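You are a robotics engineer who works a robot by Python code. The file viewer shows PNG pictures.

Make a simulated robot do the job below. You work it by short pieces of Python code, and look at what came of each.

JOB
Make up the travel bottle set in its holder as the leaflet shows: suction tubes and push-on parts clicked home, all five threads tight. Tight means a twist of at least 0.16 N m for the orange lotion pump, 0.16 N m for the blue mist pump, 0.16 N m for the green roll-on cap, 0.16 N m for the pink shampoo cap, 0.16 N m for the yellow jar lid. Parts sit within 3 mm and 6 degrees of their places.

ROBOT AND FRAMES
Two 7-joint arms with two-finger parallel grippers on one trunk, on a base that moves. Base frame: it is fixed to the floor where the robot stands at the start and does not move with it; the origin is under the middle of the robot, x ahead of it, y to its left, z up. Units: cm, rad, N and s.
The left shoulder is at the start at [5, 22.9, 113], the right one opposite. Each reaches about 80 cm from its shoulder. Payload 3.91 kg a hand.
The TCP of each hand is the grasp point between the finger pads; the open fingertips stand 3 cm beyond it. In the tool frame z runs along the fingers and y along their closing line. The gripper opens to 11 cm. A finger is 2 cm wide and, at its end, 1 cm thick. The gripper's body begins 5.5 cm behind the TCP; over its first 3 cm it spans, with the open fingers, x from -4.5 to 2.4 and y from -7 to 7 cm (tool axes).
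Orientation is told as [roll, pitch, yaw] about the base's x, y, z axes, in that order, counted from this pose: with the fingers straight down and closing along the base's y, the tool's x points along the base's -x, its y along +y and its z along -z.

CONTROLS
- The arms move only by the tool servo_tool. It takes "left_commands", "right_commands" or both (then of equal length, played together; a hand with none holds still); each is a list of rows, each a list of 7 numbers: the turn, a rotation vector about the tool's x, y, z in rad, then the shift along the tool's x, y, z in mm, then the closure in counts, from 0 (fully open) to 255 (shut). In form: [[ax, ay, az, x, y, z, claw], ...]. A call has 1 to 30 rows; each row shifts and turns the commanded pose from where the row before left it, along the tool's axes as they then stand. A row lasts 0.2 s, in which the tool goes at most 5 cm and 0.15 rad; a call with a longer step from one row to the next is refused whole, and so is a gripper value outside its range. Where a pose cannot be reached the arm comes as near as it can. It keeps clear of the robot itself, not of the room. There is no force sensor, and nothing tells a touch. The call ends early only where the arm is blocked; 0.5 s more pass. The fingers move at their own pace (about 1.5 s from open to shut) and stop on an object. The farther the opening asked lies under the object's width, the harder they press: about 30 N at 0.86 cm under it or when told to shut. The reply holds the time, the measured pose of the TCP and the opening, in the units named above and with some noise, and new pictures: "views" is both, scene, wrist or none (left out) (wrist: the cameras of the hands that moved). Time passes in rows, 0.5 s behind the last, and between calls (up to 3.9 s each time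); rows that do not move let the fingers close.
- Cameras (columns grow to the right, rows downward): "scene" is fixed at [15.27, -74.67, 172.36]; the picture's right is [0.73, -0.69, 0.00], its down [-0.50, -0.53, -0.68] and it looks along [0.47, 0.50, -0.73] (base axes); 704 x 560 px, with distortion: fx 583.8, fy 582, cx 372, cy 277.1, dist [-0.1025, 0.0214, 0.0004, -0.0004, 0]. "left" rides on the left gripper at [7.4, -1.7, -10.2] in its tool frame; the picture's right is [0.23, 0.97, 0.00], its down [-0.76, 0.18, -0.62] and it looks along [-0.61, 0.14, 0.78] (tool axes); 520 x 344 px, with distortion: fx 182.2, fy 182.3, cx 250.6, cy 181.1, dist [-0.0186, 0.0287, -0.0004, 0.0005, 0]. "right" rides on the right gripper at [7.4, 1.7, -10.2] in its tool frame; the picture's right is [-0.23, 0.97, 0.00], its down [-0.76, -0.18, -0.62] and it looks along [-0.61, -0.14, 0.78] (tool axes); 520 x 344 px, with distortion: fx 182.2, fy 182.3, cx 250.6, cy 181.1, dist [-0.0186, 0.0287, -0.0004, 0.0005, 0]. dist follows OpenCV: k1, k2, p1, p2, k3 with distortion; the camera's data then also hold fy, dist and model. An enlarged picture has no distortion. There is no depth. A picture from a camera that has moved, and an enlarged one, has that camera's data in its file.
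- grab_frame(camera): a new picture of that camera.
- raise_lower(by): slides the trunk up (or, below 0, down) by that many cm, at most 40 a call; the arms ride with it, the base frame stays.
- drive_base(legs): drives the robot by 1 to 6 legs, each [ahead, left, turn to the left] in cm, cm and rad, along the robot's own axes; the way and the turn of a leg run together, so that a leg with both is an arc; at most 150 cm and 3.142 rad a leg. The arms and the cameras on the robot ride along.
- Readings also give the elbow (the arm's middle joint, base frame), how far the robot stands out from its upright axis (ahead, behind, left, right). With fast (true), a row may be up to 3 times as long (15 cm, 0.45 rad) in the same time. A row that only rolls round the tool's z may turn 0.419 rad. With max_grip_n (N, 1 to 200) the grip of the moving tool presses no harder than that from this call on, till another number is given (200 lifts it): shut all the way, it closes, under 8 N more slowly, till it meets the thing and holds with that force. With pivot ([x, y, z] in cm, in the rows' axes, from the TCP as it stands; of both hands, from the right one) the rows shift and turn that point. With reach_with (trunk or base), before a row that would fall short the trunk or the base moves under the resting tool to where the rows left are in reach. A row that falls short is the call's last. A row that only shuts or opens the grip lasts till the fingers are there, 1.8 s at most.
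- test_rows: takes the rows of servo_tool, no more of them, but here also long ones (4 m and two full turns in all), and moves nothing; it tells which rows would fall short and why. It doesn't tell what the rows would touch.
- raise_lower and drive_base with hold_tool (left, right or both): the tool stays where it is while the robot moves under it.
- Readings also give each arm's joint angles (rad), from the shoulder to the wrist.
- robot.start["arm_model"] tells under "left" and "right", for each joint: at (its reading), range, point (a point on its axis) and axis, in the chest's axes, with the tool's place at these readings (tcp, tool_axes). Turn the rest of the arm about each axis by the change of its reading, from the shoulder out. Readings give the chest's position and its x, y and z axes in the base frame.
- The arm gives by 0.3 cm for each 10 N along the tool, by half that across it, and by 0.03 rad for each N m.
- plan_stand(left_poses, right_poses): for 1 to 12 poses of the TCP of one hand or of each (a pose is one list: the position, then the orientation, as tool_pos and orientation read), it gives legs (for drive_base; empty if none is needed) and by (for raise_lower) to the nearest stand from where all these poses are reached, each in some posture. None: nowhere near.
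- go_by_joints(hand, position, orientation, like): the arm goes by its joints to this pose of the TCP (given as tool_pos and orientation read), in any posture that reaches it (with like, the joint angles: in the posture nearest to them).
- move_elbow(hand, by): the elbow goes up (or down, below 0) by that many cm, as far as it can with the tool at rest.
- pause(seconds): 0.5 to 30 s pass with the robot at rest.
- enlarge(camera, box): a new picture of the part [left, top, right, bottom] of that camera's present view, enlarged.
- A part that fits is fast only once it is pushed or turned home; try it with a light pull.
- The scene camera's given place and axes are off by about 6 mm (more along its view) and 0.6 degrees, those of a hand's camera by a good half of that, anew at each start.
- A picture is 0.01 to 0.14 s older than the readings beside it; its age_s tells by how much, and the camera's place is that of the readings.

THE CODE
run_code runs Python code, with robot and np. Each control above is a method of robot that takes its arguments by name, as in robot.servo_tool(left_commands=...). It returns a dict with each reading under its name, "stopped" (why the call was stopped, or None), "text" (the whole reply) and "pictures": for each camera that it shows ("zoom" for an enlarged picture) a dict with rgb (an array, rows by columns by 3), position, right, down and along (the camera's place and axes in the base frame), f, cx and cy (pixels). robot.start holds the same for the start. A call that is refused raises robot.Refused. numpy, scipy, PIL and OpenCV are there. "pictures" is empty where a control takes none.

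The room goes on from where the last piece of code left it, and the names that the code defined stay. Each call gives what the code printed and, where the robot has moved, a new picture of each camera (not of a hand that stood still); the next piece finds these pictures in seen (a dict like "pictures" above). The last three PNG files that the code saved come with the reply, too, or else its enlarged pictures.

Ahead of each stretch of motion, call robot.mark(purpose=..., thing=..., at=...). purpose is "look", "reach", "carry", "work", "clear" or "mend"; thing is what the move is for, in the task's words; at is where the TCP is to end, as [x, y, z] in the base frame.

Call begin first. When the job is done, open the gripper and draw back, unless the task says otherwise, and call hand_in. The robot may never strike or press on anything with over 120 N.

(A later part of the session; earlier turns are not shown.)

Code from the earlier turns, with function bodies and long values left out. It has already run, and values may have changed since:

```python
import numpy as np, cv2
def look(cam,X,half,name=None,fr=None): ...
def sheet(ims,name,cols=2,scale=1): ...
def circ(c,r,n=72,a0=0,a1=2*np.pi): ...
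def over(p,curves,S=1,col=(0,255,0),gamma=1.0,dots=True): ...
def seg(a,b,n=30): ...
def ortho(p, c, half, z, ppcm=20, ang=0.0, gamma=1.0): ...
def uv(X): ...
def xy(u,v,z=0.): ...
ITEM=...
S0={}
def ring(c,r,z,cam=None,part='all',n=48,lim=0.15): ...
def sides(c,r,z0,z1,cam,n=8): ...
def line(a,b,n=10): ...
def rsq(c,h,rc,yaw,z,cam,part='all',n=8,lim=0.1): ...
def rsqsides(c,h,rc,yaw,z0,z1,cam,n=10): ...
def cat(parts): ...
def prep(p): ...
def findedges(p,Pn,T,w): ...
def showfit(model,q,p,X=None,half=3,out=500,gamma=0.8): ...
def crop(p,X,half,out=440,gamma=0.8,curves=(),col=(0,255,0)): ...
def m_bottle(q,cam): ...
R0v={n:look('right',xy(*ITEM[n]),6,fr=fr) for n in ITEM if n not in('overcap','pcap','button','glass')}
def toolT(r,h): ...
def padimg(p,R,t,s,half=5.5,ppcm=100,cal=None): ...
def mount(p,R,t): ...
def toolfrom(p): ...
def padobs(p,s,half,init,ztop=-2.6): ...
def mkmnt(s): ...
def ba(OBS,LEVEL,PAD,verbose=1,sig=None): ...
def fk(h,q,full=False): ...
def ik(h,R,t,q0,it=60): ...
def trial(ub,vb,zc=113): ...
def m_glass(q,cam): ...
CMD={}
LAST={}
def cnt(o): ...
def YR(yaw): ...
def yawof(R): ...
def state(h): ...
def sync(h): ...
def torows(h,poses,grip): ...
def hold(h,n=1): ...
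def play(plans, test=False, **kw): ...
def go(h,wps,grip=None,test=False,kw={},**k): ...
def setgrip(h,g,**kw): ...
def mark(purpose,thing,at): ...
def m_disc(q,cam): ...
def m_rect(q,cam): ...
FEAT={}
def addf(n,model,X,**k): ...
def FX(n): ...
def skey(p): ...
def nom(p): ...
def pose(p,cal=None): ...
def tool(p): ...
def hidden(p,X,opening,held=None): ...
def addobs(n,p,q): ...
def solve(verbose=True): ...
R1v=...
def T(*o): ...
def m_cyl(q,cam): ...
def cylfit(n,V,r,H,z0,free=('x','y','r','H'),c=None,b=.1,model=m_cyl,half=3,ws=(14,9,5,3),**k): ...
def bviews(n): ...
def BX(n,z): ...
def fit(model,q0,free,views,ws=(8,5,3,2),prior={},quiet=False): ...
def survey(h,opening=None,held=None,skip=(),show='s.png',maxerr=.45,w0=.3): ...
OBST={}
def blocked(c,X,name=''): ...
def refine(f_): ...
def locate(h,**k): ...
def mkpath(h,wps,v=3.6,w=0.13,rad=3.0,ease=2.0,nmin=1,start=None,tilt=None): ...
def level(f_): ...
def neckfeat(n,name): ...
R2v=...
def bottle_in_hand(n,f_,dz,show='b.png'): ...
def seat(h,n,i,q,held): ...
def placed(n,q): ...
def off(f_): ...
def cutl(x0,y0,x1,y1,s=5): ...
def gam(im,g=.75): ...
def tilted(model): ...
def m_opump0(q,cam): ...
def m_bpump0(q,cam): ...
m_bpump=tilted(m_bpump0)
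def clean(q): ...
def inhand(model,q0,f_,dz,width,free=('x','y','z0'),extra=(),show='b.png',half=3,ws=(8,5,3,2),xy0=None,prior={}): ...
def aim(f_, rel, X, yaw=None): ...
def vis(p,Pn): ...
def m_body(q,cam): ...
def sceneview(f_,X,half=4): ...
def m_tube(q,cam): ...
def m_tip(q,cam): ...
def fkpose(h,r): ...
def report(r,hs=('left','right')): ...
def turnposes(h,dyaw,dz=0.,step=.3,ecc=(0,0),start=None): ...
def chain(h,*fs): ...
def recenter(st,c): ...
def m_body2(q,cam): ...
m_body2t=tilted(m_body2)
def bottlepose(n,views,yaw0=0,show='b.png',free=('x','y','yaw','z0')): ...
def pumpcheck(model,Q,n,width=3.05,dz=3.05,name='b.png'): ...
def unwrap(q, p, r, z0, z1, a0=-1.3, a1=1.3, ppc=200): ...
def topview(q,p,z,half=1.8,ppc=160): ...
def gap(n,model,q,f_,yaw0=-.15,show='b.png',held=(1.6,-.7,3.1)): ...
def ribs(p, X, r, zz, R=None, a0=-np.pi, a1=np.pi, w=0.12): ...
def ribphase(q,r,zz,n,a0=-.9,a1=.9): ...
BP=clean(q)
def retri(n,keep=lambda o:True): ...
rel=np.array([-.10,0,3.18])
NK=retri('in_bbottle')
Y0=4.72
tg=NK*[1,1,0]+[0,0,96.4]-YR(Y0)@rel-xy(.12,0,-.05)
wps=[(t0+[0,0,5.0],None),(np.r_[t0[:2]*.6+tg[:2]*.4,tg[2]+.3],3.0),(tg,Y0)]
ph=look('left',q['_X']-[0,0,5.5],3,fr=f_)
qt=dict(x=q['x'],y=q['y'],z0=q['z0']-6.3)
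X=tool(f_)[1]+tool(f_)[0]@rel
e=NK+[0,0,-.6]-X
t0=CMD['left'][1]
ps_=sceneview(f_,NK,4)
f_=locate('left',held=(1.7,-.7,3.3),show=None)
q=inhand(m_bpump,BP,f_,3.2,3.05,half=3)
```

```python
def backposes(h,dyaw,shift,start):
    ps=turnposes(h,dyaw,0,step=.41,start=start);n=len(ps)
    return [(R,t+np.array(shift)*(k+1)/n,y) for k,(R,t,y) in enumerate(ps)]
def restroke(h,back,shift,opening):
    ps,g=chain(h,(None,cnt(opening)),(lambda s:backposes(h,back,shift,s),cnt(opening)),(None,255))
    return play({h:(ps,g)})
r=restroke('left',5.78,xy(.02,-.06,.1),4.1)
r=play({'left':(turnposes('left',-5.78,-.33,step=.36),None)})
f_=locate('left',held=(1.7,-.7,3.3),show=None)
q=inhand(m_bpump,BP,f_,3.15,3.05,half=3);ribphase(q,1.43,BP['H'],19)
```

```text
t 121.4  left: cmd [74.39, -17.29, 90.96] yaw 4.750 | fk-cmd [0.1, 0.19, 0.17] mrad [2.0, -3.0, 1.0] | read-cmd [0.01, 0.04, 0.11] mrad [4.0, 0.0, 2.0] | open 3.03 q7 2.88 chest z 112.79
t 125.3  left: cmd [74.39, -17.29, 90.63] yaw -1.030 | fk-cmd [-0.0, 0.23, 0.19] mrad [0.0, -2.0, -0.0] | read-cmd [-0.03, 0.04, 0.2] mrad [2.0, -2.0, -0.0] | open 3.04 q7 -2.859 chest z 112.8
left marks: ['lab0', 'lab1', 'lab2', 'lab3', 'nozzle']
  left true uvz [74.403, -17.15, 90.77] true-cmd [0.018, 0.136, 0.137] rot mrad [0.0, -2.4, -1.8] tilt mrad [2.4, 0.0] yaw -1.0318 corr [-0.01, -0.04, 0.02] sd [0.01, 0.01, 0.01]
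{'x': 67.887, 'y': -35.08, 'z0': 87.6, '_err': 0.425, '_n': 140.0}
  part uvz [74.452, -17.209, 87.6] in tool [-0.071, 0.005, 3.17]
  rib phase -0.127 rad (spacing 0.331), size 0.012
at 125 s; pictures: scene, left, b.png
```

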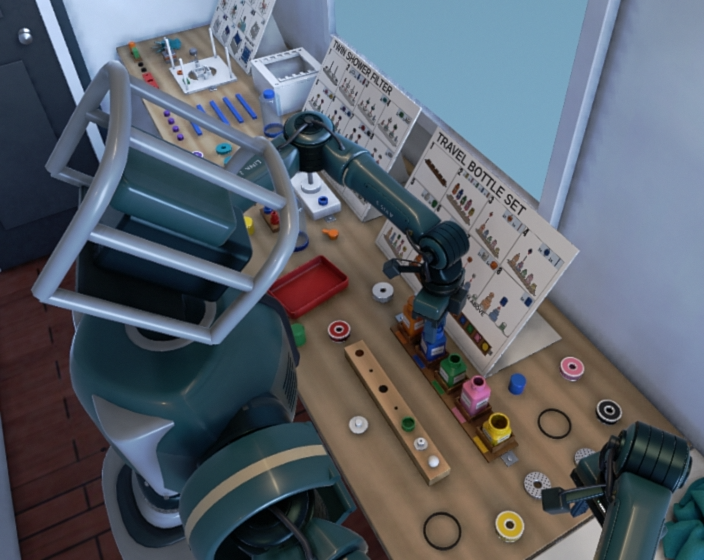

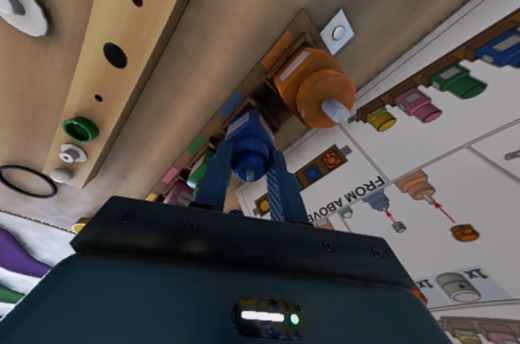

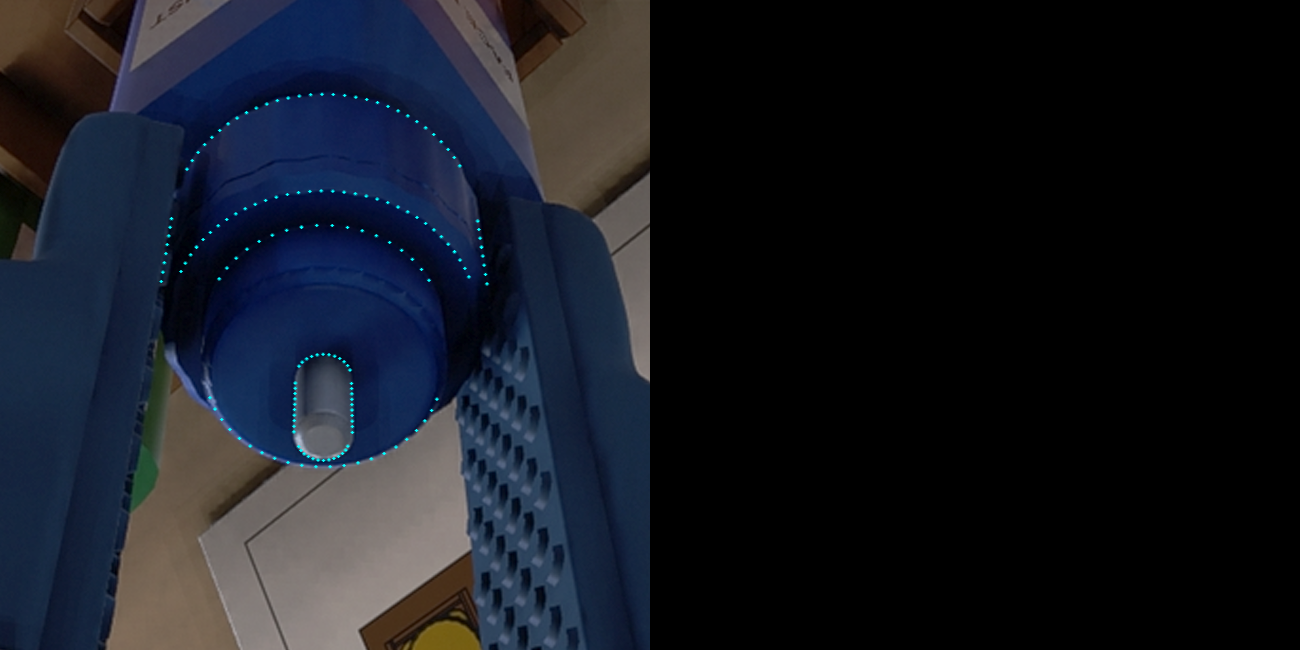

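```python
r=restroke('left',2.7,xy(.03,-.05,.05),4.1)
def quick(model,Q,dz,w,rr,zz,n):
    f_=locate('left' if 'hand' not in LAST else LAST['hand'],held=(w/2+.15,-.7,dz+.1),show=None)
    q=inhand(model,Q,f_,dz,w,half=3,show=None);ribphase(q,rr,zz,n);return f_,q
f_,q=quick(m_bpump,BP,3.15,3.05,1.43,BP['H'],19)
r=play({'left':(turnposes('left',-1.25,-.08,step=.3),None)})
f_,q=quick(m_bpump,BP,3.15,3.05,1.43,BP['H'],19)
r=play({'left':(turnposes('left',-.25,0,step=.1),None)})
f_,q=quick(m_bpump,BP,3.15,3.05,1.43,BP['H'],19)
k,q2=gap('bbottle',m_bpump,q,f_)
```

```text
t 128.0  left: cmd [74.42, -17.34, 90.68] yaw 1.670 | fk-cmd [0.03, 0.08, 0.13] mrad [3.0, 0.0, 2.0] | read-cmd [-0.05, 0.07, 0.09] mrad [5.0, -0.0, 3.0] | open 3.04 q7 -0.166 chest z 113.04
left marks: ['in_gbottle']
  left true uvz [74.484, -17.314, 90.662] true-cmd [0.068, 0.023, -0.02] rot mrad [4.0, -1.1, 1.9] tilt mrad [1.1, 4.0] yaw 1.6719 corr [0.03, 0.02, -0.0] sd [0.02, 0.01, 0.09]
{'x': 67.924, 'y': -35.016, 'z0': 87.542, '_err': 0.449, '_n': 142.0}
  part uvz [74.472, -17.137, 87.542] in tool [-0.165, -0.002, 3.121]
  rib phase 0.005 rad (spacing 0.331), size 0.012
t 129.4  left: cmd [74.42, -17.34, 90.6] yaw 0.420 | fk-cmd [-0.14, 0.11, 0.08] mrad [1.0, 5.0, 12.0] | read-cmd [0.01, -0.01, 0.03] mrad [1.0, 3.0, 10.0] | open 3.04 q7 -1.407 chest z 113.09
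left marks: ['redsp', 'whsp', 'lab0', 'lab1', 'lab2', 'in_gbottle', 'in_pbottle']
  left true uvz [74.438, -17.274, 90.679] true-cmd [0.022, 0.063, 0.076] rot mrad [0.7, 3.7, 10.6] tilt mrad [-3.7, 0.7] yaw 0.4306 corr [0.03, -0.06, 0.06] sd [0.01, 0.01, 0.01]
{'x': 67.996, 'y': -35.127, 'z0': 87.572, '_err': 0.428, '_n': 134.0}
  part uvz [74.57, -17.227, 87.572] in tool [-0.149, -0.019, 3.107]
  rib phase 0.004 rad (spacing 0.331), size 0.012
t 130.4  left: cmd [74.42, -17.34, 90.6] yaw 0.170 | fk-cmd [-0.1, 0.14, 0.06] mrad [2.0, 0.0, 2.0] | read-cmd [0.04, 0.01, -0.0] mrad [1.0, 0.0, 4.0] | open 2.98 q7 -1.662 chest z 113.09
left marks: ['redsp', 'whsp', 'lab0', 'lab1', 'lab2', 'lab3', 'in_gbottle', 'in_pbottle']
  left true uvz [74.458, -17.244, 90.65] true-cmd [0.042, 0.093, 0.047] rot mrad [1.5, -0.1, 0.8] tilt mrad [0.1, 1.5] yaw 0.1708 corr [-0.06, 0.03, 0.03] sd [0.01, 0.01, 0.01]
{'x': 67.937, 'y': -35.115, 'z0': 87.565, '_err': 0.3, '_n': 130.0}
  part uvz [74.509, -17.23, 87.565] in tool [-0.052, -0.0, 3.085]
  rib phase -0.054 rad (spacing 0.331), size 0.012
  bbottle uvz [74.38, -17.22, 80.7] yaw deg -10.0 tilt 0.004 0.013 err 0.09
  cap [74.5, -17.23, 87.58] above bottle base 6.875
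at 130 s; pictures: scene, left, b.png
```

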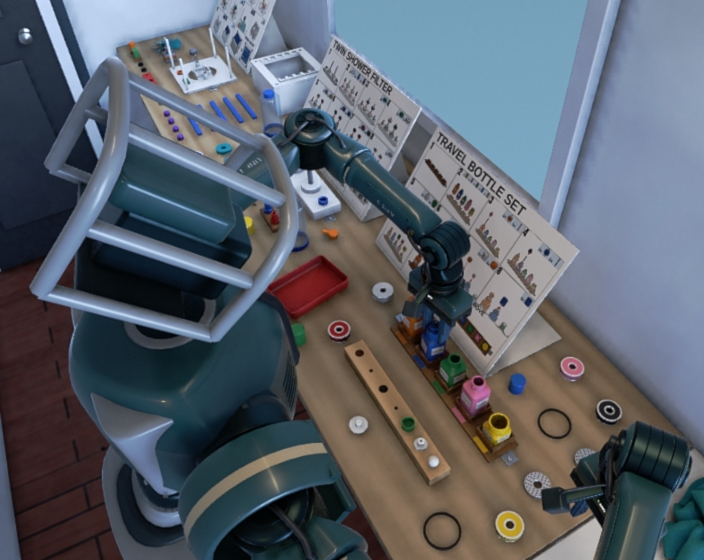

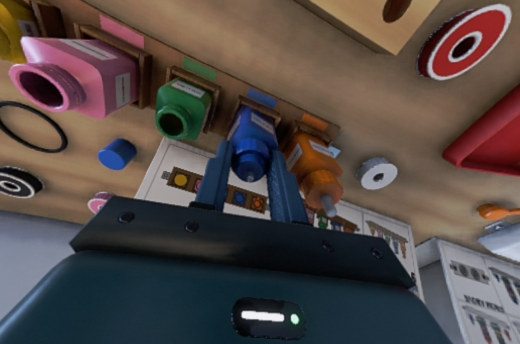

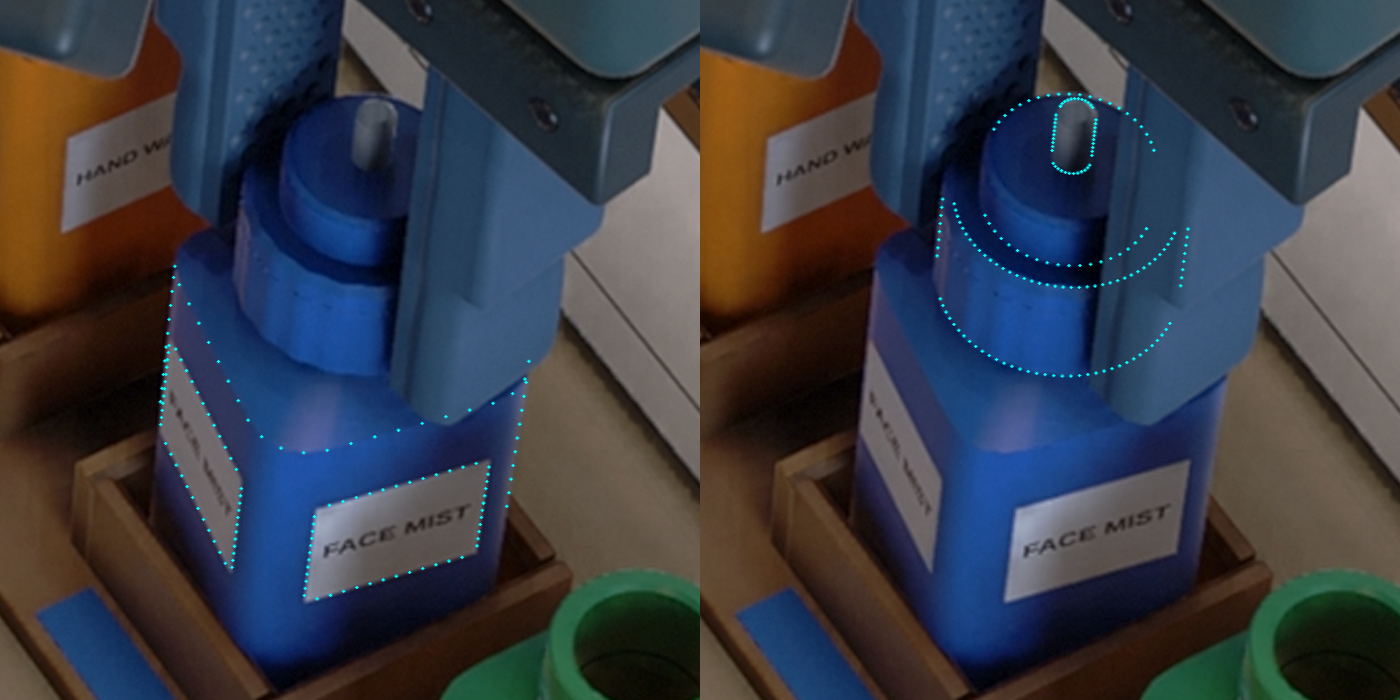

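```python
r=play({'left':(turnposes('left',-.06,0,step=.03),None)})
f_,q=quick(m_bpump,BP,3.1,3.05,1.43,BP['H'],19)
k,q2=gap('bbottle',m_bpump,q,f_)
```

```text
t 131.0  left: cmd [74.42, -17.34, 90.6] yaw 0.110 | fk-cmd [-0.1, 0.13, 0.05] mrad [4.0, 0.0, 11.0] | read-cmd [0.03, -0.01, -0.0] mrad [4.0, 0.0, 10.0] | open 3.0 q7 -1.712 chest z 113.09
left marks: ['redsp', 'whsp', 'lab0', 'lab1', 'lab2', 'lab3', 'in_gbottle', 'in_pbottle']
  left true uvz [74.453, -17.251, 90.65] true-cmd [0.038, 0.085, 0.047] rot mrad [3.3, 0.4, 8.7] tilt mrad [-0.5, 3.3] yaw 0.1187 corr [0.02, -0.04, 0.11] sd [0.01, 0.01, 0.01]
{'x': 67.928, 'y': -35.122, 'z0': 87.553, '_err': 0.341, '_n': 132.0}
  part uvz [74.502, -17.239, 87.553] in tool [-0.05, -0.004, 3.096]
  rib phase 0.007 rad (spacing 0.331), size 0.012
  bbottle uvz [74.4, -17.2, 80.66] yaw deg -9.8 tilt 0.005 0.011 err 0.11
  cap [74.49, -17.24, 87.58] above bottle base 6.915
at 131 s; pictures: scene, left, b.png
```

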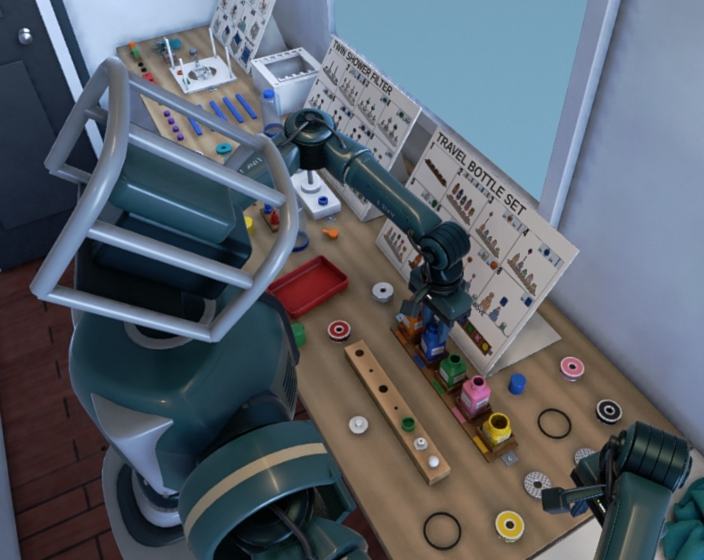

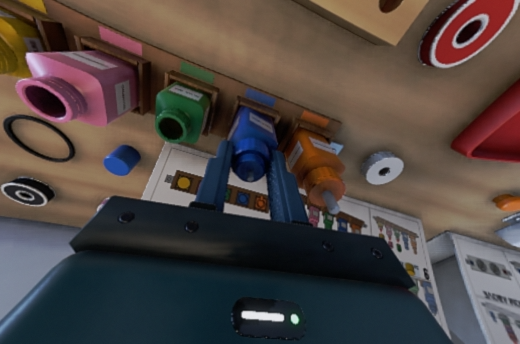

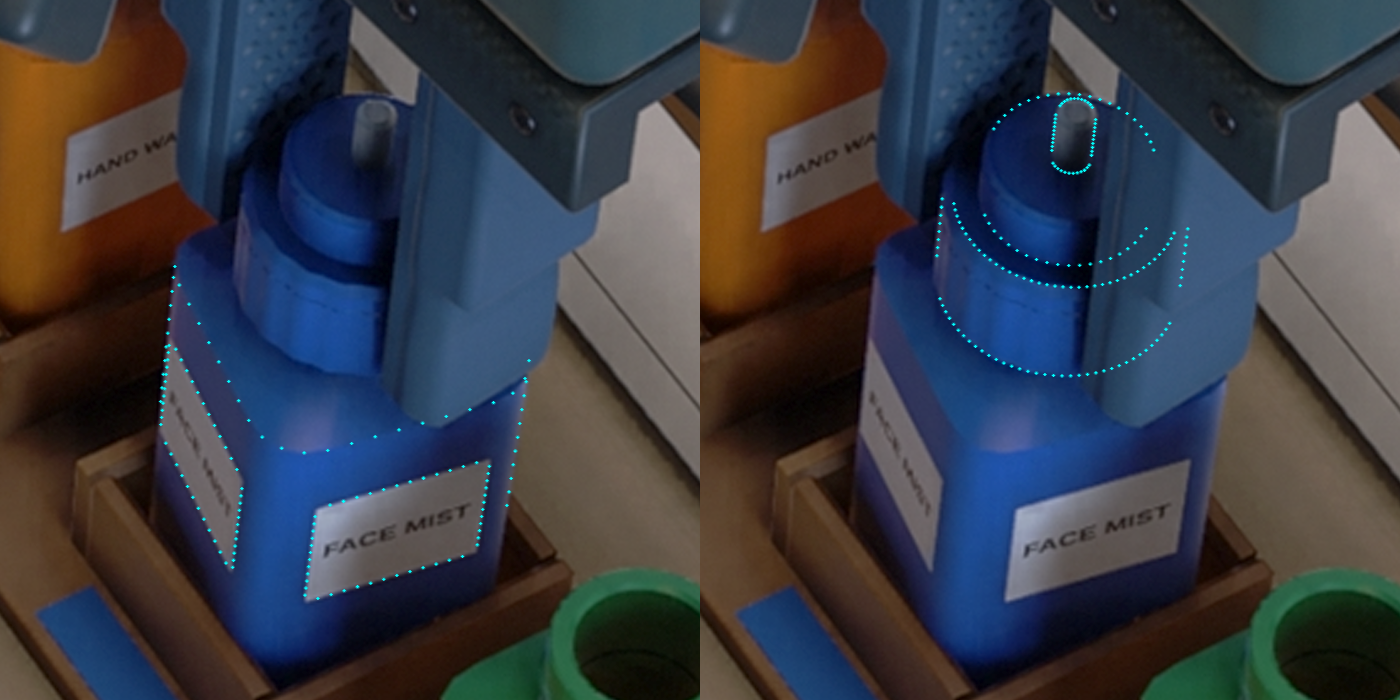

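```python
mark('work','blue mist bottle, square in its pocket',CMD['left'][1])
r=play({'left':(turnposes('left',.185,0.0,step=.07),None)})
f_,q=quick(m_bpump,BP,3.1,3.05,1.43,BP['H'],19)
k,q2=gap('bbottle',m_bpump,q,f_,yaw0=-.01,show=None)
def m_hous0(q,cam):
    c=(q['x'],q['y']);z0=q['z0'];H=q['H'];r=q['r']
    return [ring(c,r,z0+.03,cam,'near',lim=.3,n=70),sides(c,r,z0+.2,z0+H-.2,cam),ring(c,r-.02,z0+H-.03,cam,'far',lim=.2,n=70),ring(c,q['ri'],z0+H-.05,cam,'all',n=70)]
m_hous=tilted(m_hous0)
def m_knob0(q,cam):
    c=(q['x'],q['y']);z0=q['z0'];H=q['H'];r=q['r'];rs=q['rs']
    o=[ring(c,r,z0,cam,'near',lim=.3,n=70),ring(c,r-.01,z0+H-.02,cam,'far',lim=.1,n=70),ring(c,rs,z0+H,cam,'near',lim=.3,n=40),sides(c,rs,z0+H+.15,z0+q['Hs']-.2,cam),ring(c,rs-q['b']*.4,z0+q['Hs']-q['b']*.4,cam,'far',lim=.2,n=40),ring(c,rs-q['b'],z0+q['Hs'],cam,'near',lim=.2,n=40)]
    if 'rh' in q:o.append(ring(c,q['rh'],z0+q['Hs'],n=30))
    return o
m_knob=tilted(m_knob0)
def m_ball(q,cam):
    c=np.array([q['x'],q['y'],q['z0']]);d=cam-c;L=np.linalg.norm(d);d=d/L;r=q['r']
    e1=np.cross(d,[0,0,1.]);e1/=np.linalg.norm(e1);e2=np.cross(d,e1);a=np.linspace(0,2*np.pi,60,endpoint=False)[:,None]
    return [(c+d*r*r/L+r*np.sqrt(1-r*r/L/L)*(np.cos(a)*e1+np.sin(a)*e2),-np.sin(a)*e1+np.cos(a)*e2,np.ones(60,bool))]
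ims=[]
def pfit(model,q,free,V,half,ws=(10,6,4,2)):
    q=fit(model,q,free,V,ws=ws);print('   ',uv([q['x'],q['y'],q['z0']]))
    for p in V[:3]: ims.append(showfit(model,q,p,half=half,out=330))
    return clean(q)
c=xy(61.91,-28.8);HS=pfit(m_hous,dict(x=c[0],y=c[1],z0=82.87,H=1.17,r=1.18,ri=.93,tx=0,ty=0),['x','y','z0','H','r','ri'],[S0['housing'],R2v['housing'],R1v['housing'],R0v['housing']],2)
c=FX('nozzle');NZ=pfit(m_knob,dict(x=c[0],y=c[1],z0=82.87,H=.25,r=1.16,rs=.6,Hs=1.25,b=.02,rh=.2,tx=0,ty=0),['x','y','z0','H','r','rs','Hs'],[S0['nozzle'],R2v['nozzle'],R1v['nozzle'],R0v['nozzle']],2)
c=xy(61.91,-36.6);BL=pfit(m_ball,dict(x=c[0],y=c[1],z0=83.55,r=.97),['x','y','z0','r'],[S0['ball'],R2v['ball'],R1v['ball'],R0v['ball']],1.6)
c=xy(55.2,-23.3);IL=pfit(m_knob,dict(x=c[0],y=c[1],z0=80.55,H=.2,r=1.63,rs=.6,Hs=1.1,b=.1,tx=0,ty=0),['x','y','z0','H','r','rs','Hs'],[S0['inner'],R2v['inner'],R0v['inner']],2.2,ws=(14,10,6,4,2))
sheet(ims,'a.png',3)
```

```text
t 131.9  left: cmd [74.42, -17.34, 90.6] yaw 0.295 | fk-cmd [-0.08, 0.08, 0.05] mrad [4.0, 2.0, 1.0] | read-cmd [0.06, -0.05, -0.0] mrad [3.0, -0.0, -2.0] | open 3.0 q7 -1.539 chest z 113.09
left marks: ['redsp', 'whsp', 'lab0', 'lab1', 'lab2', 'in_gbottle', 'in_pbottle']
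  left true uvz [74.499, -17.311, 90.657] true-cmd [0.084, 0.026, 0.054] rot mrad [4.0, 1.1, -5.3] tilt mrad [-1.1, 4.0] yaw 0.2897 corr [-0.04, -0.0, 0.07] sd [0.01, 0.01, 0.01]
{'x': 67.957, 'y': -35.181, 'z0': 87.561, '_err': 0.32, '_n': 135.0}
  part uvz [74.545, -17.289, 87.561] in tool [-0.05, -0.006, 3.096]
  rib phase 0.005 rad (spacing 0.331), size 0.012
  bbottle uvz [74.42, -17.28, 80.74] yaw deg -0.4 tilt 0.004 0.011 err 0.2
  cap [74.54, -17.3, 87.59] above bottle base 6.846
{'x': 52.873, 'y': -43.222, 'z0': 82.823, 'H': 1.188, 'r': 1.187, 'ri': 0.932, '_err': 0.314, '_n': 568.0}
    [ 61.92 -28.81  82.82]
{'x': 51.887, 'y': -47.11, 'z0': 83.06, 'H': 0.062, 'r': 1.141, 'rs': 0.591, 'Hs': 1.046, '_err': 0.276, '_n': 609.0}
    [ 61.92 -32.82  83.06]
{'x': 50.948, 'y': -50.79, 'z0': 83.49, 'r': 0.897, '_err': 0.108, '_n': 236.0}
    [ 61.92 -36.62  83.49]
{'x': 47.677, 'y': -36.299, 'z0': 80.637, 'H': 0.192, 'r': 1.637, 'rs': 0.593, 'Hs': 0.988, '_err': 0.335, '_n': 376.0}
    [ 55.17 -23.39  80.64]
at 132 s; pictures: scene, left, a.png
```

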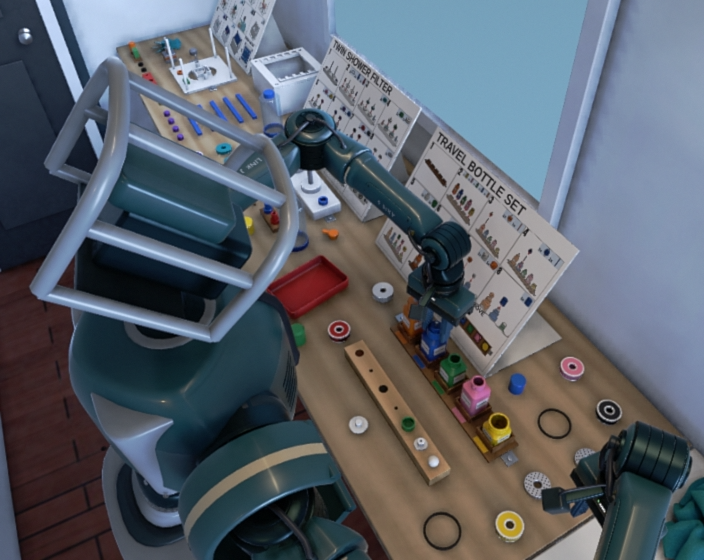

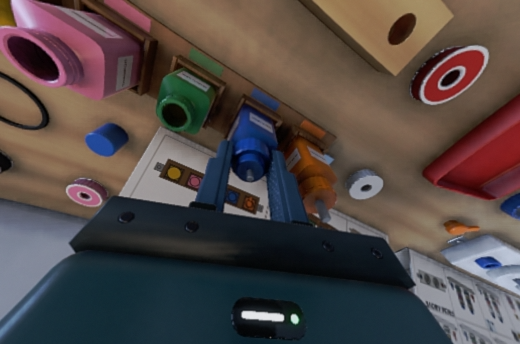

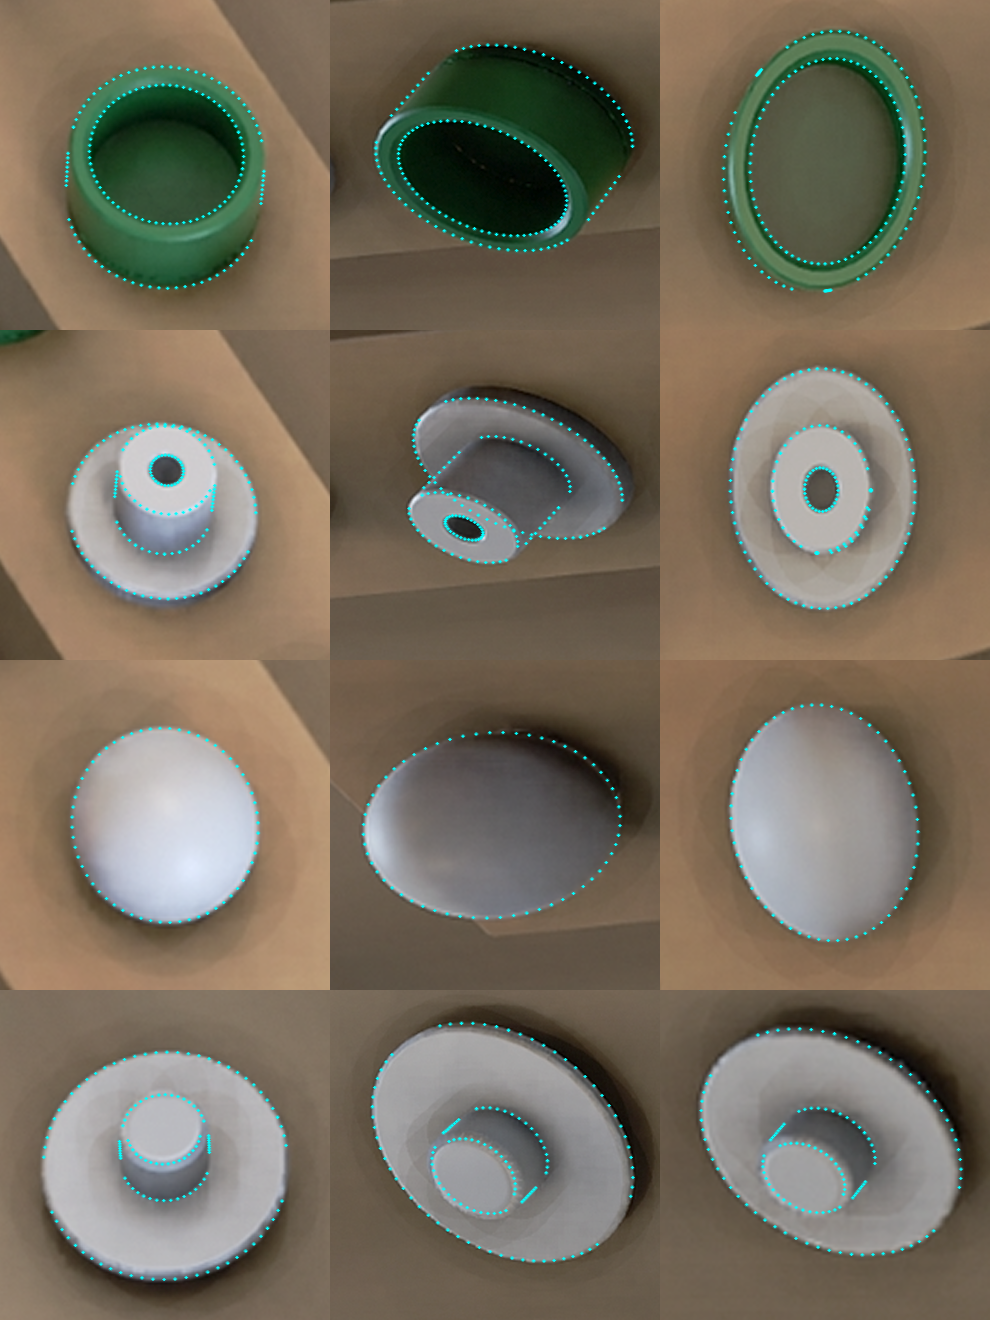

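```python
NZ.update(z0=82.86,H=.26,Hs=1.245);HS.update(z0=82.85,H=1.17)
OBST['bbottle']=(*NK[:2],2.3,89.5)
t0=CMD['left'][1]
mark('clear','blue mist pump',t0+[0,0,5])
r=setgrip('left',cnt(4.1))
g_=np.array([HS['x'],HS['y'],85.93])-xy(.13,-.04,0)
mark('reach','green ball housing',g_)
ps=mkpath('left',[(t0*[1,1,0]+[0,0,96.3],None),(g_*[1,1,0]+[0,0,93],0),(g_,0)],rad=[1.5,3.5])
r=play({'left':(ps+[ps[-1]]*2,[cnt(4.1)]*5+[cnt(3.4)]*(len(ps)-4)+[255])})
f_=locate('left',held=(1.3,1.8,3.1),show='a.png')
ps_=sceneview(f_,np.array([HS['x'],HS['y'],84]),4)
q=inhand(m_hous,HS,f_,3.08,2.35,extra=[ps_],half=2.8)
```

```text
t 132.4  left: cmd [74.42, -17.34, 90.6] yaw 0.295 | fk-cmd [-0.07, 0.04, 0.05] mrad [2.0, 1.0, 1.0] | read-cmd [0.07, -0.05, 0.01] mrad [4.0, 0.0, -1.0] | open 4.09 q7 -1.539 chest z 113.09
t 135.3  left: cmd [61.79, -28.77, 85.93] yaw 0.000 | fk-cmd [-0.02, 0.02, 0.02] mrad [3.0, -4.0, -1.0] | read-cmd [0.02, 0.04, 0.08] mrad [5.0, -3.0, -1.0] | open 2.26 q7 -1.333 chest z 113.26
left marks: ['redsp', 'nozzle']
  left true uvz [61.823, -28.752, 85.925] true-cmd [0.036, 0.017, -0.005] rot mrad [3.3, -2.8, -2.1] tilt mrad [2.8, 3.3] yaw -0.0021 corr [0.06, -0.1, 0.05] sd [0.02, 0.01, 0.03]
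{'x': 52.873, 'y': -43.161, 'z0': 82.883, '_err': 0.21, '_n': 128.0}
  part uvz [61.902, -28.75, 82.883] in tool [-0.07, -0.007, 3.043]
at 135 s; pictures: scene, left, a.png, b.png
```

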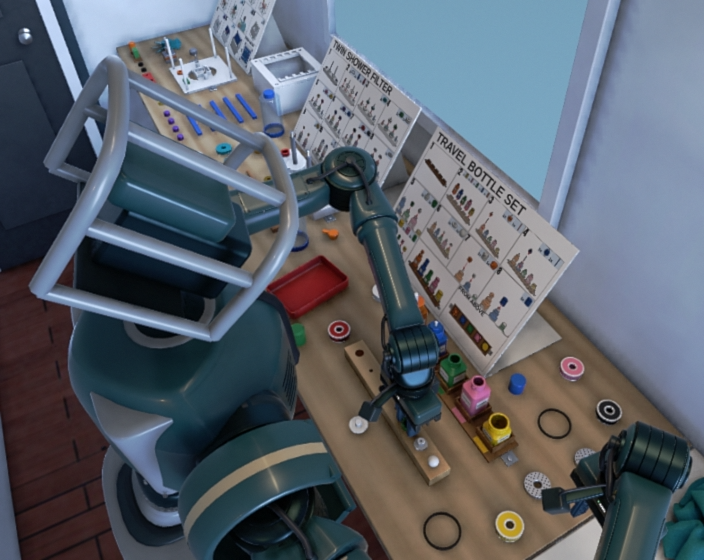

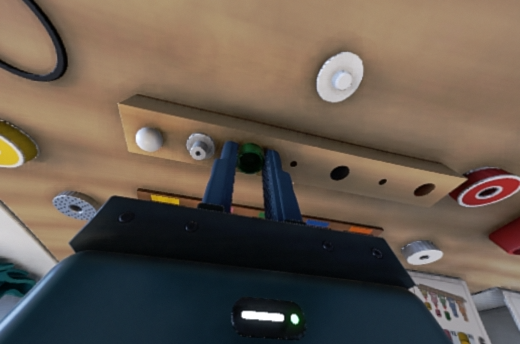

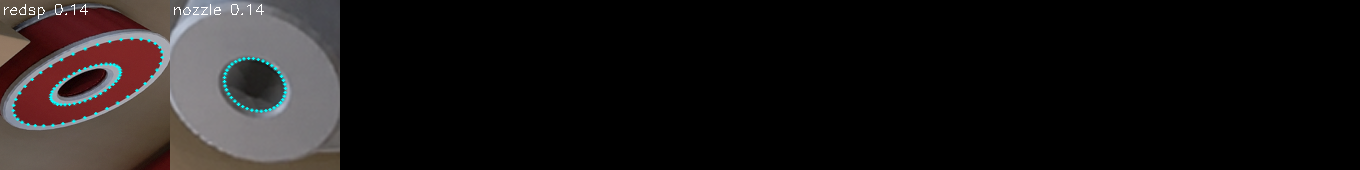

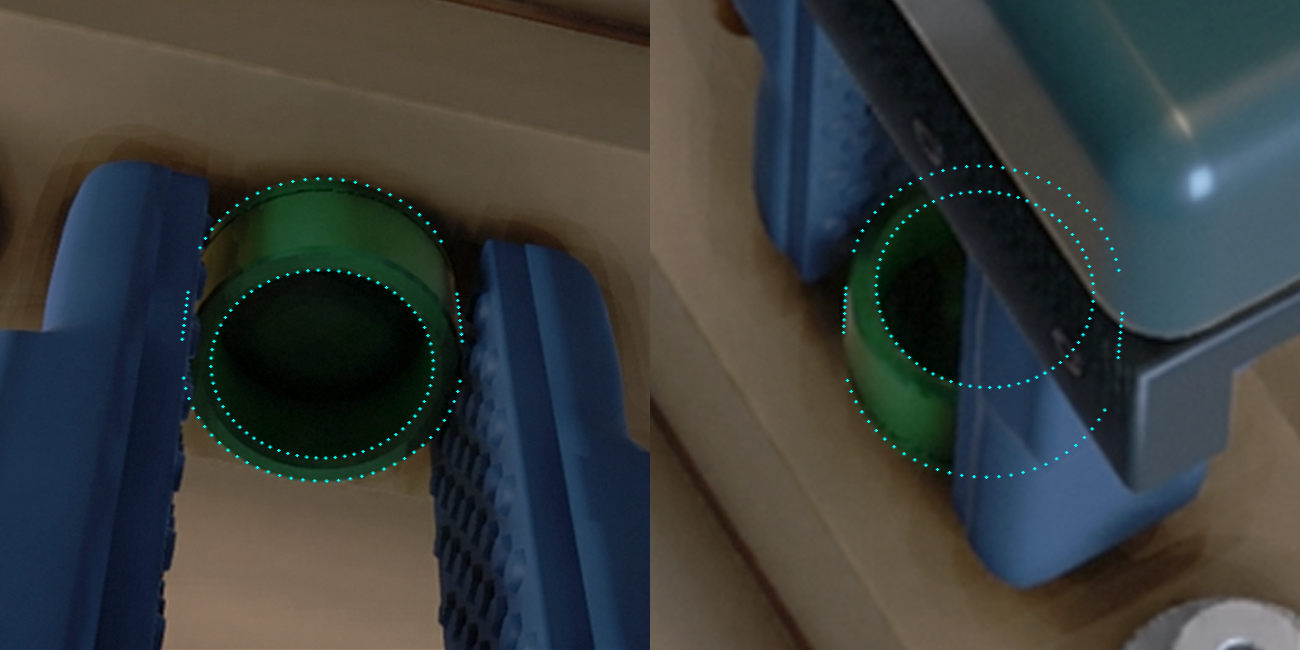

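```python
L6v={n:look('left',xy(*ITEM[n]),2.5,fr=f_) for n in ['inner','nozzle','ball']}
rel=q['_rel'];NK=retri('in_gbottle')
tg=aim(f_,rel,NK+[0,0,1.5]);t0=CMD['left'][1]
mark('carry','green ball housing',tg-[0,0,1.5])
r=go('left',[(np.r_[t0[:2],tg[2]+1.8],None),(tg+[0,0,1.8],None),(tg,None)],rad=[3,1.4],v=3)
f_=locate('left',held=(1.3,1.8,3.9),show='a.png',skip=['in_gbottle'])
ps_=sceneview(f_,NK+[0,0,1],4)
q=inhand(m_hous,HS,f_,3.05,2.35,extra=[ps_],half=3.5);print('neck',uv(NK))
```

```text
in_gbottle [74.439, -23.762, 87.561] [0.002, 0.005, 0.009, 0.002, 0.001, 0.004, 0.005, 0.003, 0.01, 0.002, 0.004, 0.005, 0.007, 0.003, 0.003, 0.003, 0.002, 0.001]
t 137.9  left: cmd [74.32, -23.78, 92.11] yaw 0.000 | fk-cmd [-0.04, -0.04, 0.19] mrad [4.0, -4.0, -1.0] | read-cmd [0.05, 0.05, 0.12] mrad [5.0, -5.0, -1.0] | open 2.24 q7 -1.782 chest z 113.04
left marks: ['whsp', 'sieve1', 'sieve2', 'lab0', 'lab1', 'lab2', 'lab3', 'lab4', 'oring2', 'in_pbottle']
  left true uvz [74.37, -23.738, 92.144] true-cmd [0.046, 0.044, 0.036] rot mrad [3.2, -4.5, -2.8] tilt mrad [4.5, 3.1] yaw -0.0028 corr [0.03, -0.03, 0.06] sd [0.01, 0.01, 0.0]
{'x': 66.279, 'y': -41.404, 'z0': 89.082, '_err': 0.236, '_n': 126.0}
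  part uvz [74.458, -23.733, 89.082] in tool [-0.074, -0.005, 3.063]
neck [ 74.44 -23.76  87.56]
at 138 s; pictures: scene, left, a.png, b.png
```

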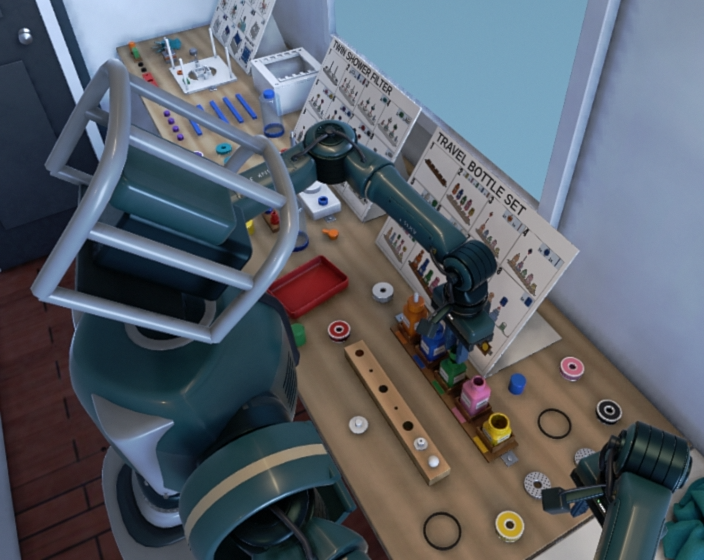

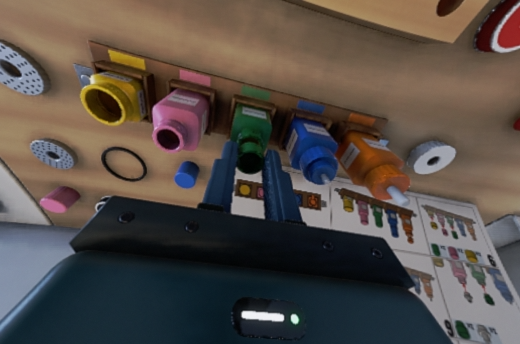

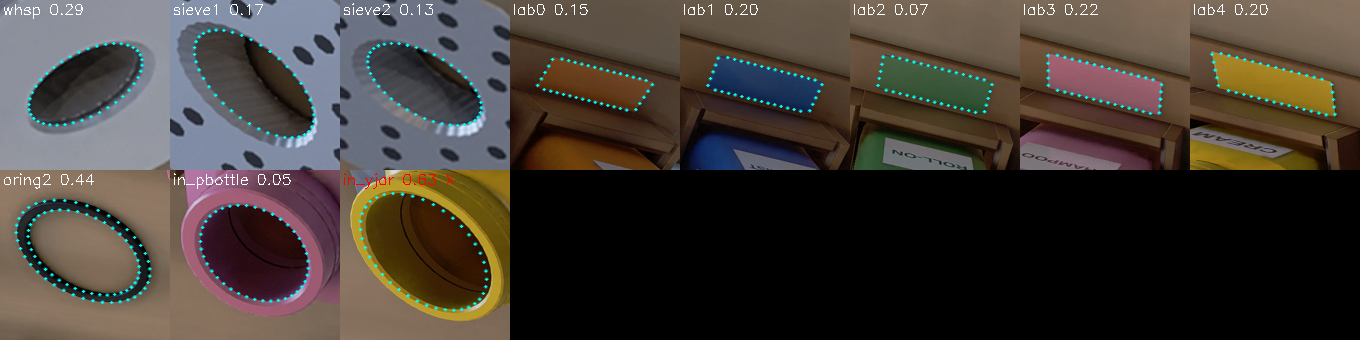

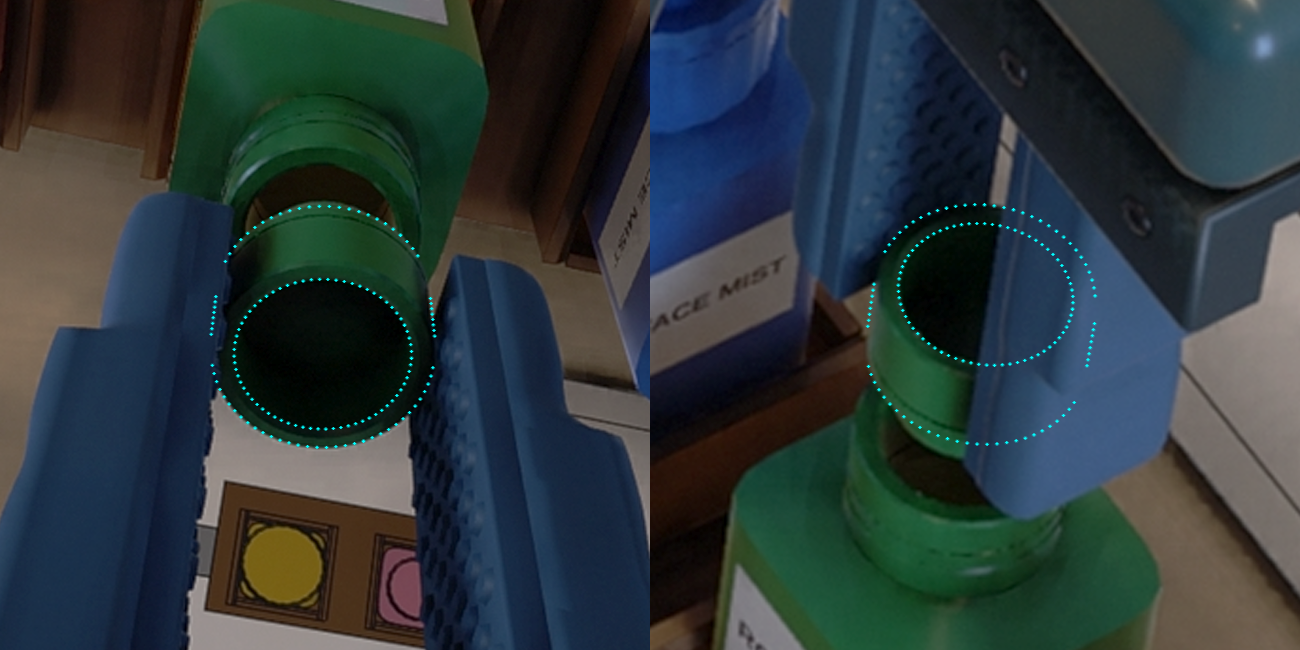

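```python
FEAT['in_gbottle']['gone']=True
def pressfit(h,model,Q,q,target,dz,w,held,push=.62,tol=.35,half=3.5,thing='',v=.4,scene=True):
    e=np.array(target)-q['_X'];t0=CMD[h][1]
    mark('work',thing,t0+e)
    r=go(h,[(t0+[e[0],e[1],-.2],None),(t0+e,None)],v=v,rad=.1,ease=1)
    f_=locate(h,held=held,show=None);q=inhand(model,Q,f_,dz,w,show=None)
    short=q['z0']-target[2];print('  short of home',round(short,3))
    if short<tol:
        r=go(h,[(CMD[h][1]-[0,0,push],None)],v=.3,ease=1)
        f_=locate(h,held=held,show=None)
    ex=[sceneview(f_,np.array(target)+[0,0,1])] if scene else []
    q=inhand(model,Q,f_,dz,w,extra=ex,half=half);print('  short of home',round(q['z0']-target[2],3))
    return f_,q
f_,q=pressfit('left',m_hous,HS,q,NK,3.06,2.35,(1.3,1.8,3.9),thing='green ball housing into the roll-on bottle')
```

```text
t 139.4  left: cmd [74.3, -23.81, 90.59] yaw 0.000 | fk-cmd [0.0, -0.06, 0.3] mrad [4.0, -2.0, -2.0] | read-cmd [-0.02, 0.06, 0.13] mrad [7.0, -3.0, -1.0] | open 2.24 q7 -1.782 chest z 113.04
left marks: ['whsp', 'sieve2', 'lab0', 'lab1', 'lab2', 'lab3', 'lab4', 'in_pbottle']
  left true uvz [74.374, -23.768, 90.734] true-cmd [0.069, 0.043, 0.146] rot mrad [4.2, -3.5, -2.2] tilt mrad [3.5, 4.2] yaw -0.0022 corr [0.06, 0.06, -0.03] sd [0.01, 0.01, 0.0]
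{'x': 66.253, 'y': -41.429, 'z0': 87.71, '_err': 0.118, '_n': 80.0}
  part uvz [74.438, -23.764, 87.71] in tool [-0.054, -0.008, 3.024]
  short of home 0.149
t 140.2  left: cmd [74.3, -23.81, 89.97] yaw 0.000 | fk-cmd [0.05, -0.0, 0.88] mrad [6.0, -6.0, -0.0] | read-cmd [-0.02, 0.05, 0.73] mrad [5.0, -5.0, -0.0] | open 2.24 q7 -1.78 chest z 113.05
left marks: ['whsp', 'sieve2', 'lab0', 'lab1', 'lab2', 'lab3', 'lab4', 'in_pbottle']
  left true uvz [74.366, -23.784, 90.718] true-cmd [0.062, 0.027, 0.75] rot mrad [3.8, -6.1, -1.8] tilt mrad [6.1, 3.8] yaw -0.0018 corr [0.04, -0.02, 0.04] sd [0.01, 0.01, 0.0]
{'x': 66.273, 'y': -41.446, 'z0': 87.654, '_err': 0.196, '_n': 128.0}
  part uvz [74.463, -23.776, 87.654] in tool [-0.078, -0.003, 3.065]
  short of home 0.092
at 140 s; pictures: scene, left, b.png
```

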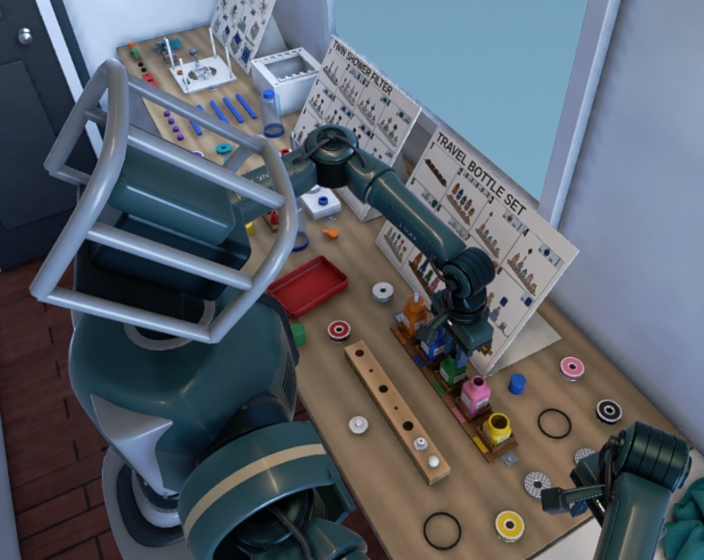

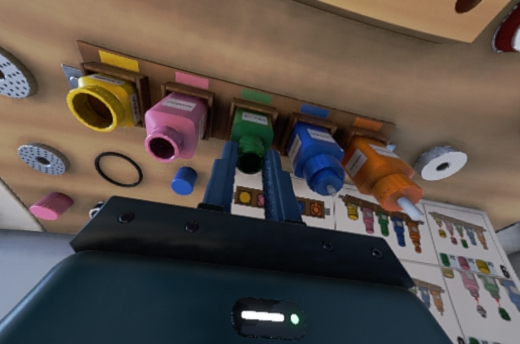

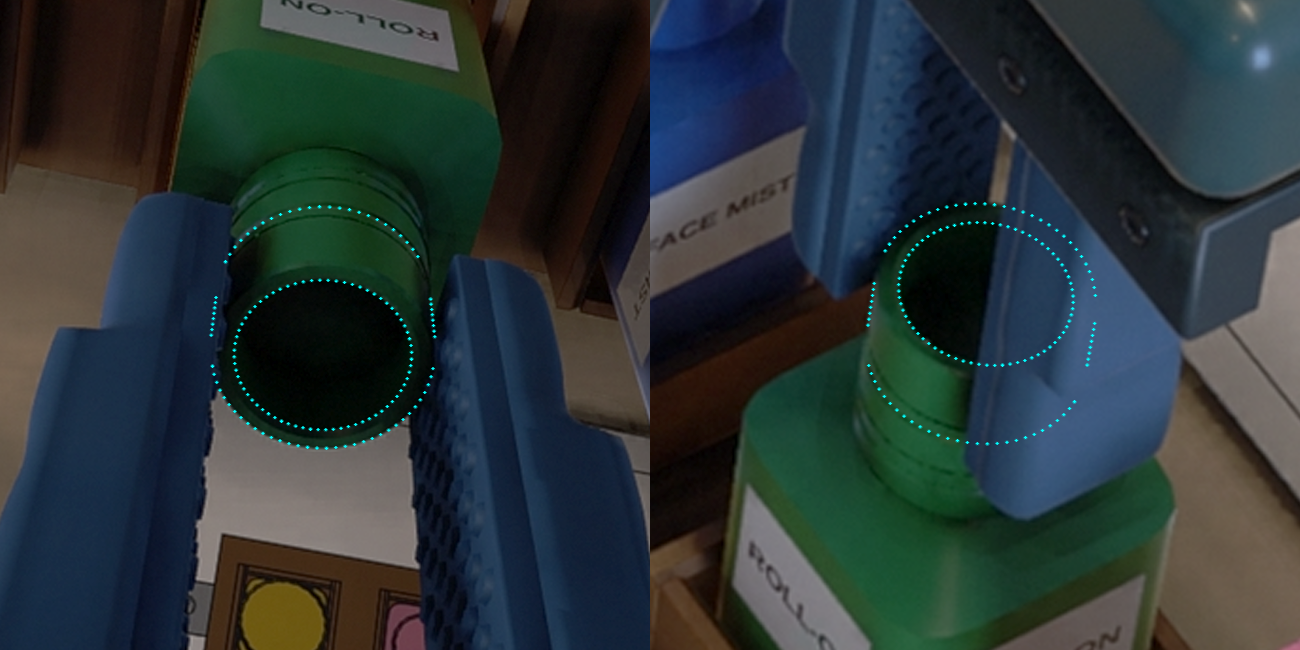

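```python
def pulltest(h,n,f_,model,Q,dz,w,held,lift=.35,thing=''):
    # lift the held part a little; a part that is fast takes its bottle along
    def zb(f_):
        ph=look(h,tool(f_)[1]*[1,1,0]+[0,0,85],4.5,fr=f_);ph['hide']=(w,held);nom(ph);return ph
    p0=zb(f_);k0=bottlepose(n,[p0,sceneview(f_,tool(f_)[1]*[1,1,0]+[0,0,85],5)],0,show=None);z0=tool(f_)[1][2]
    give=off(f_)[2]-FREE[h];zfree=CMD[h][1][2]+give
    mark('work',thing+': light pull',CMD[h][1]+[0,0,give+lift])
    r=go(h,[(CMD[h][1]+[0,0,give+lift],None)],v=.45,ease=1)
    f2=locate(h,held=held,show=None);p1=zb(f2);ps2=sceneview(f2,tool(f2)[1]*[1,1,0]+[0,0,85],5)
    b=clean(k0);b['z0']+=(tool(f2)[1][2]-z0)/2
    k1=fit(m_body2t,b,['x','y','yaw','z0'],[p1,ps2],ws=(14,8,4,2),quiet=True)
    print('  hand rose %.2f, bottle rose %.2f'%(tool(f2)[1][2]-z0,k1['z0']-k0['z0']))
    sheet([showfit(m_body2t,k0,p0,half=4.5,out=550),showfit(m_body2t,k1,p1,half=4.5,out=550),showfit(m_body2t,k1,ps2,half=4.5,out=550)],'b.png',3)
    return f2,zfree
FREE={'left':0.03,'right':-0.03}
GH=q['_X'].copy()
f_,zfree=pulltest('left','gbottle',f_,m_hous,HS,3.06,2.35,(1.3,1.8,3.9),thing='green ball housing')
```

```text
gbottle uvz [74.47, -23.76, 80.65] yaw deg 0.2 tilt 0 0 err 0.11
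t 141.4  left: cmd [74.3, -23.81, 91.04] yaw 0.000 | fk-cmd [-0.04, 0.05, 0.15] mrad [4.0, -4.0, -2.0] | read-cmd [-0.11, 0.02, 0.11] mrad [5.0, -3.0, -1.0] | open 2.24 q7 -1.78 chest z 112.97
left marks: ['whsp', 'sieve2', 'lab0', 'lab1', 'lab2', 'lab3', 'lab4', 'in_pbottle']
  left true uvz [74.328, -23.775, 91.084] true-cmd [0.023, 0.036, 0.046] rot mrad [3.4, -3.7, -2.6] tilt mrad [3.7, 3.4] yaw -0.0026 corr [0.09, -0.06, 0.05] sd [0.01, 0.01, 0.0]
  hand rose 0.37, bottle rose 0.36
at 141 s; pictures: scene, left, b.png
```

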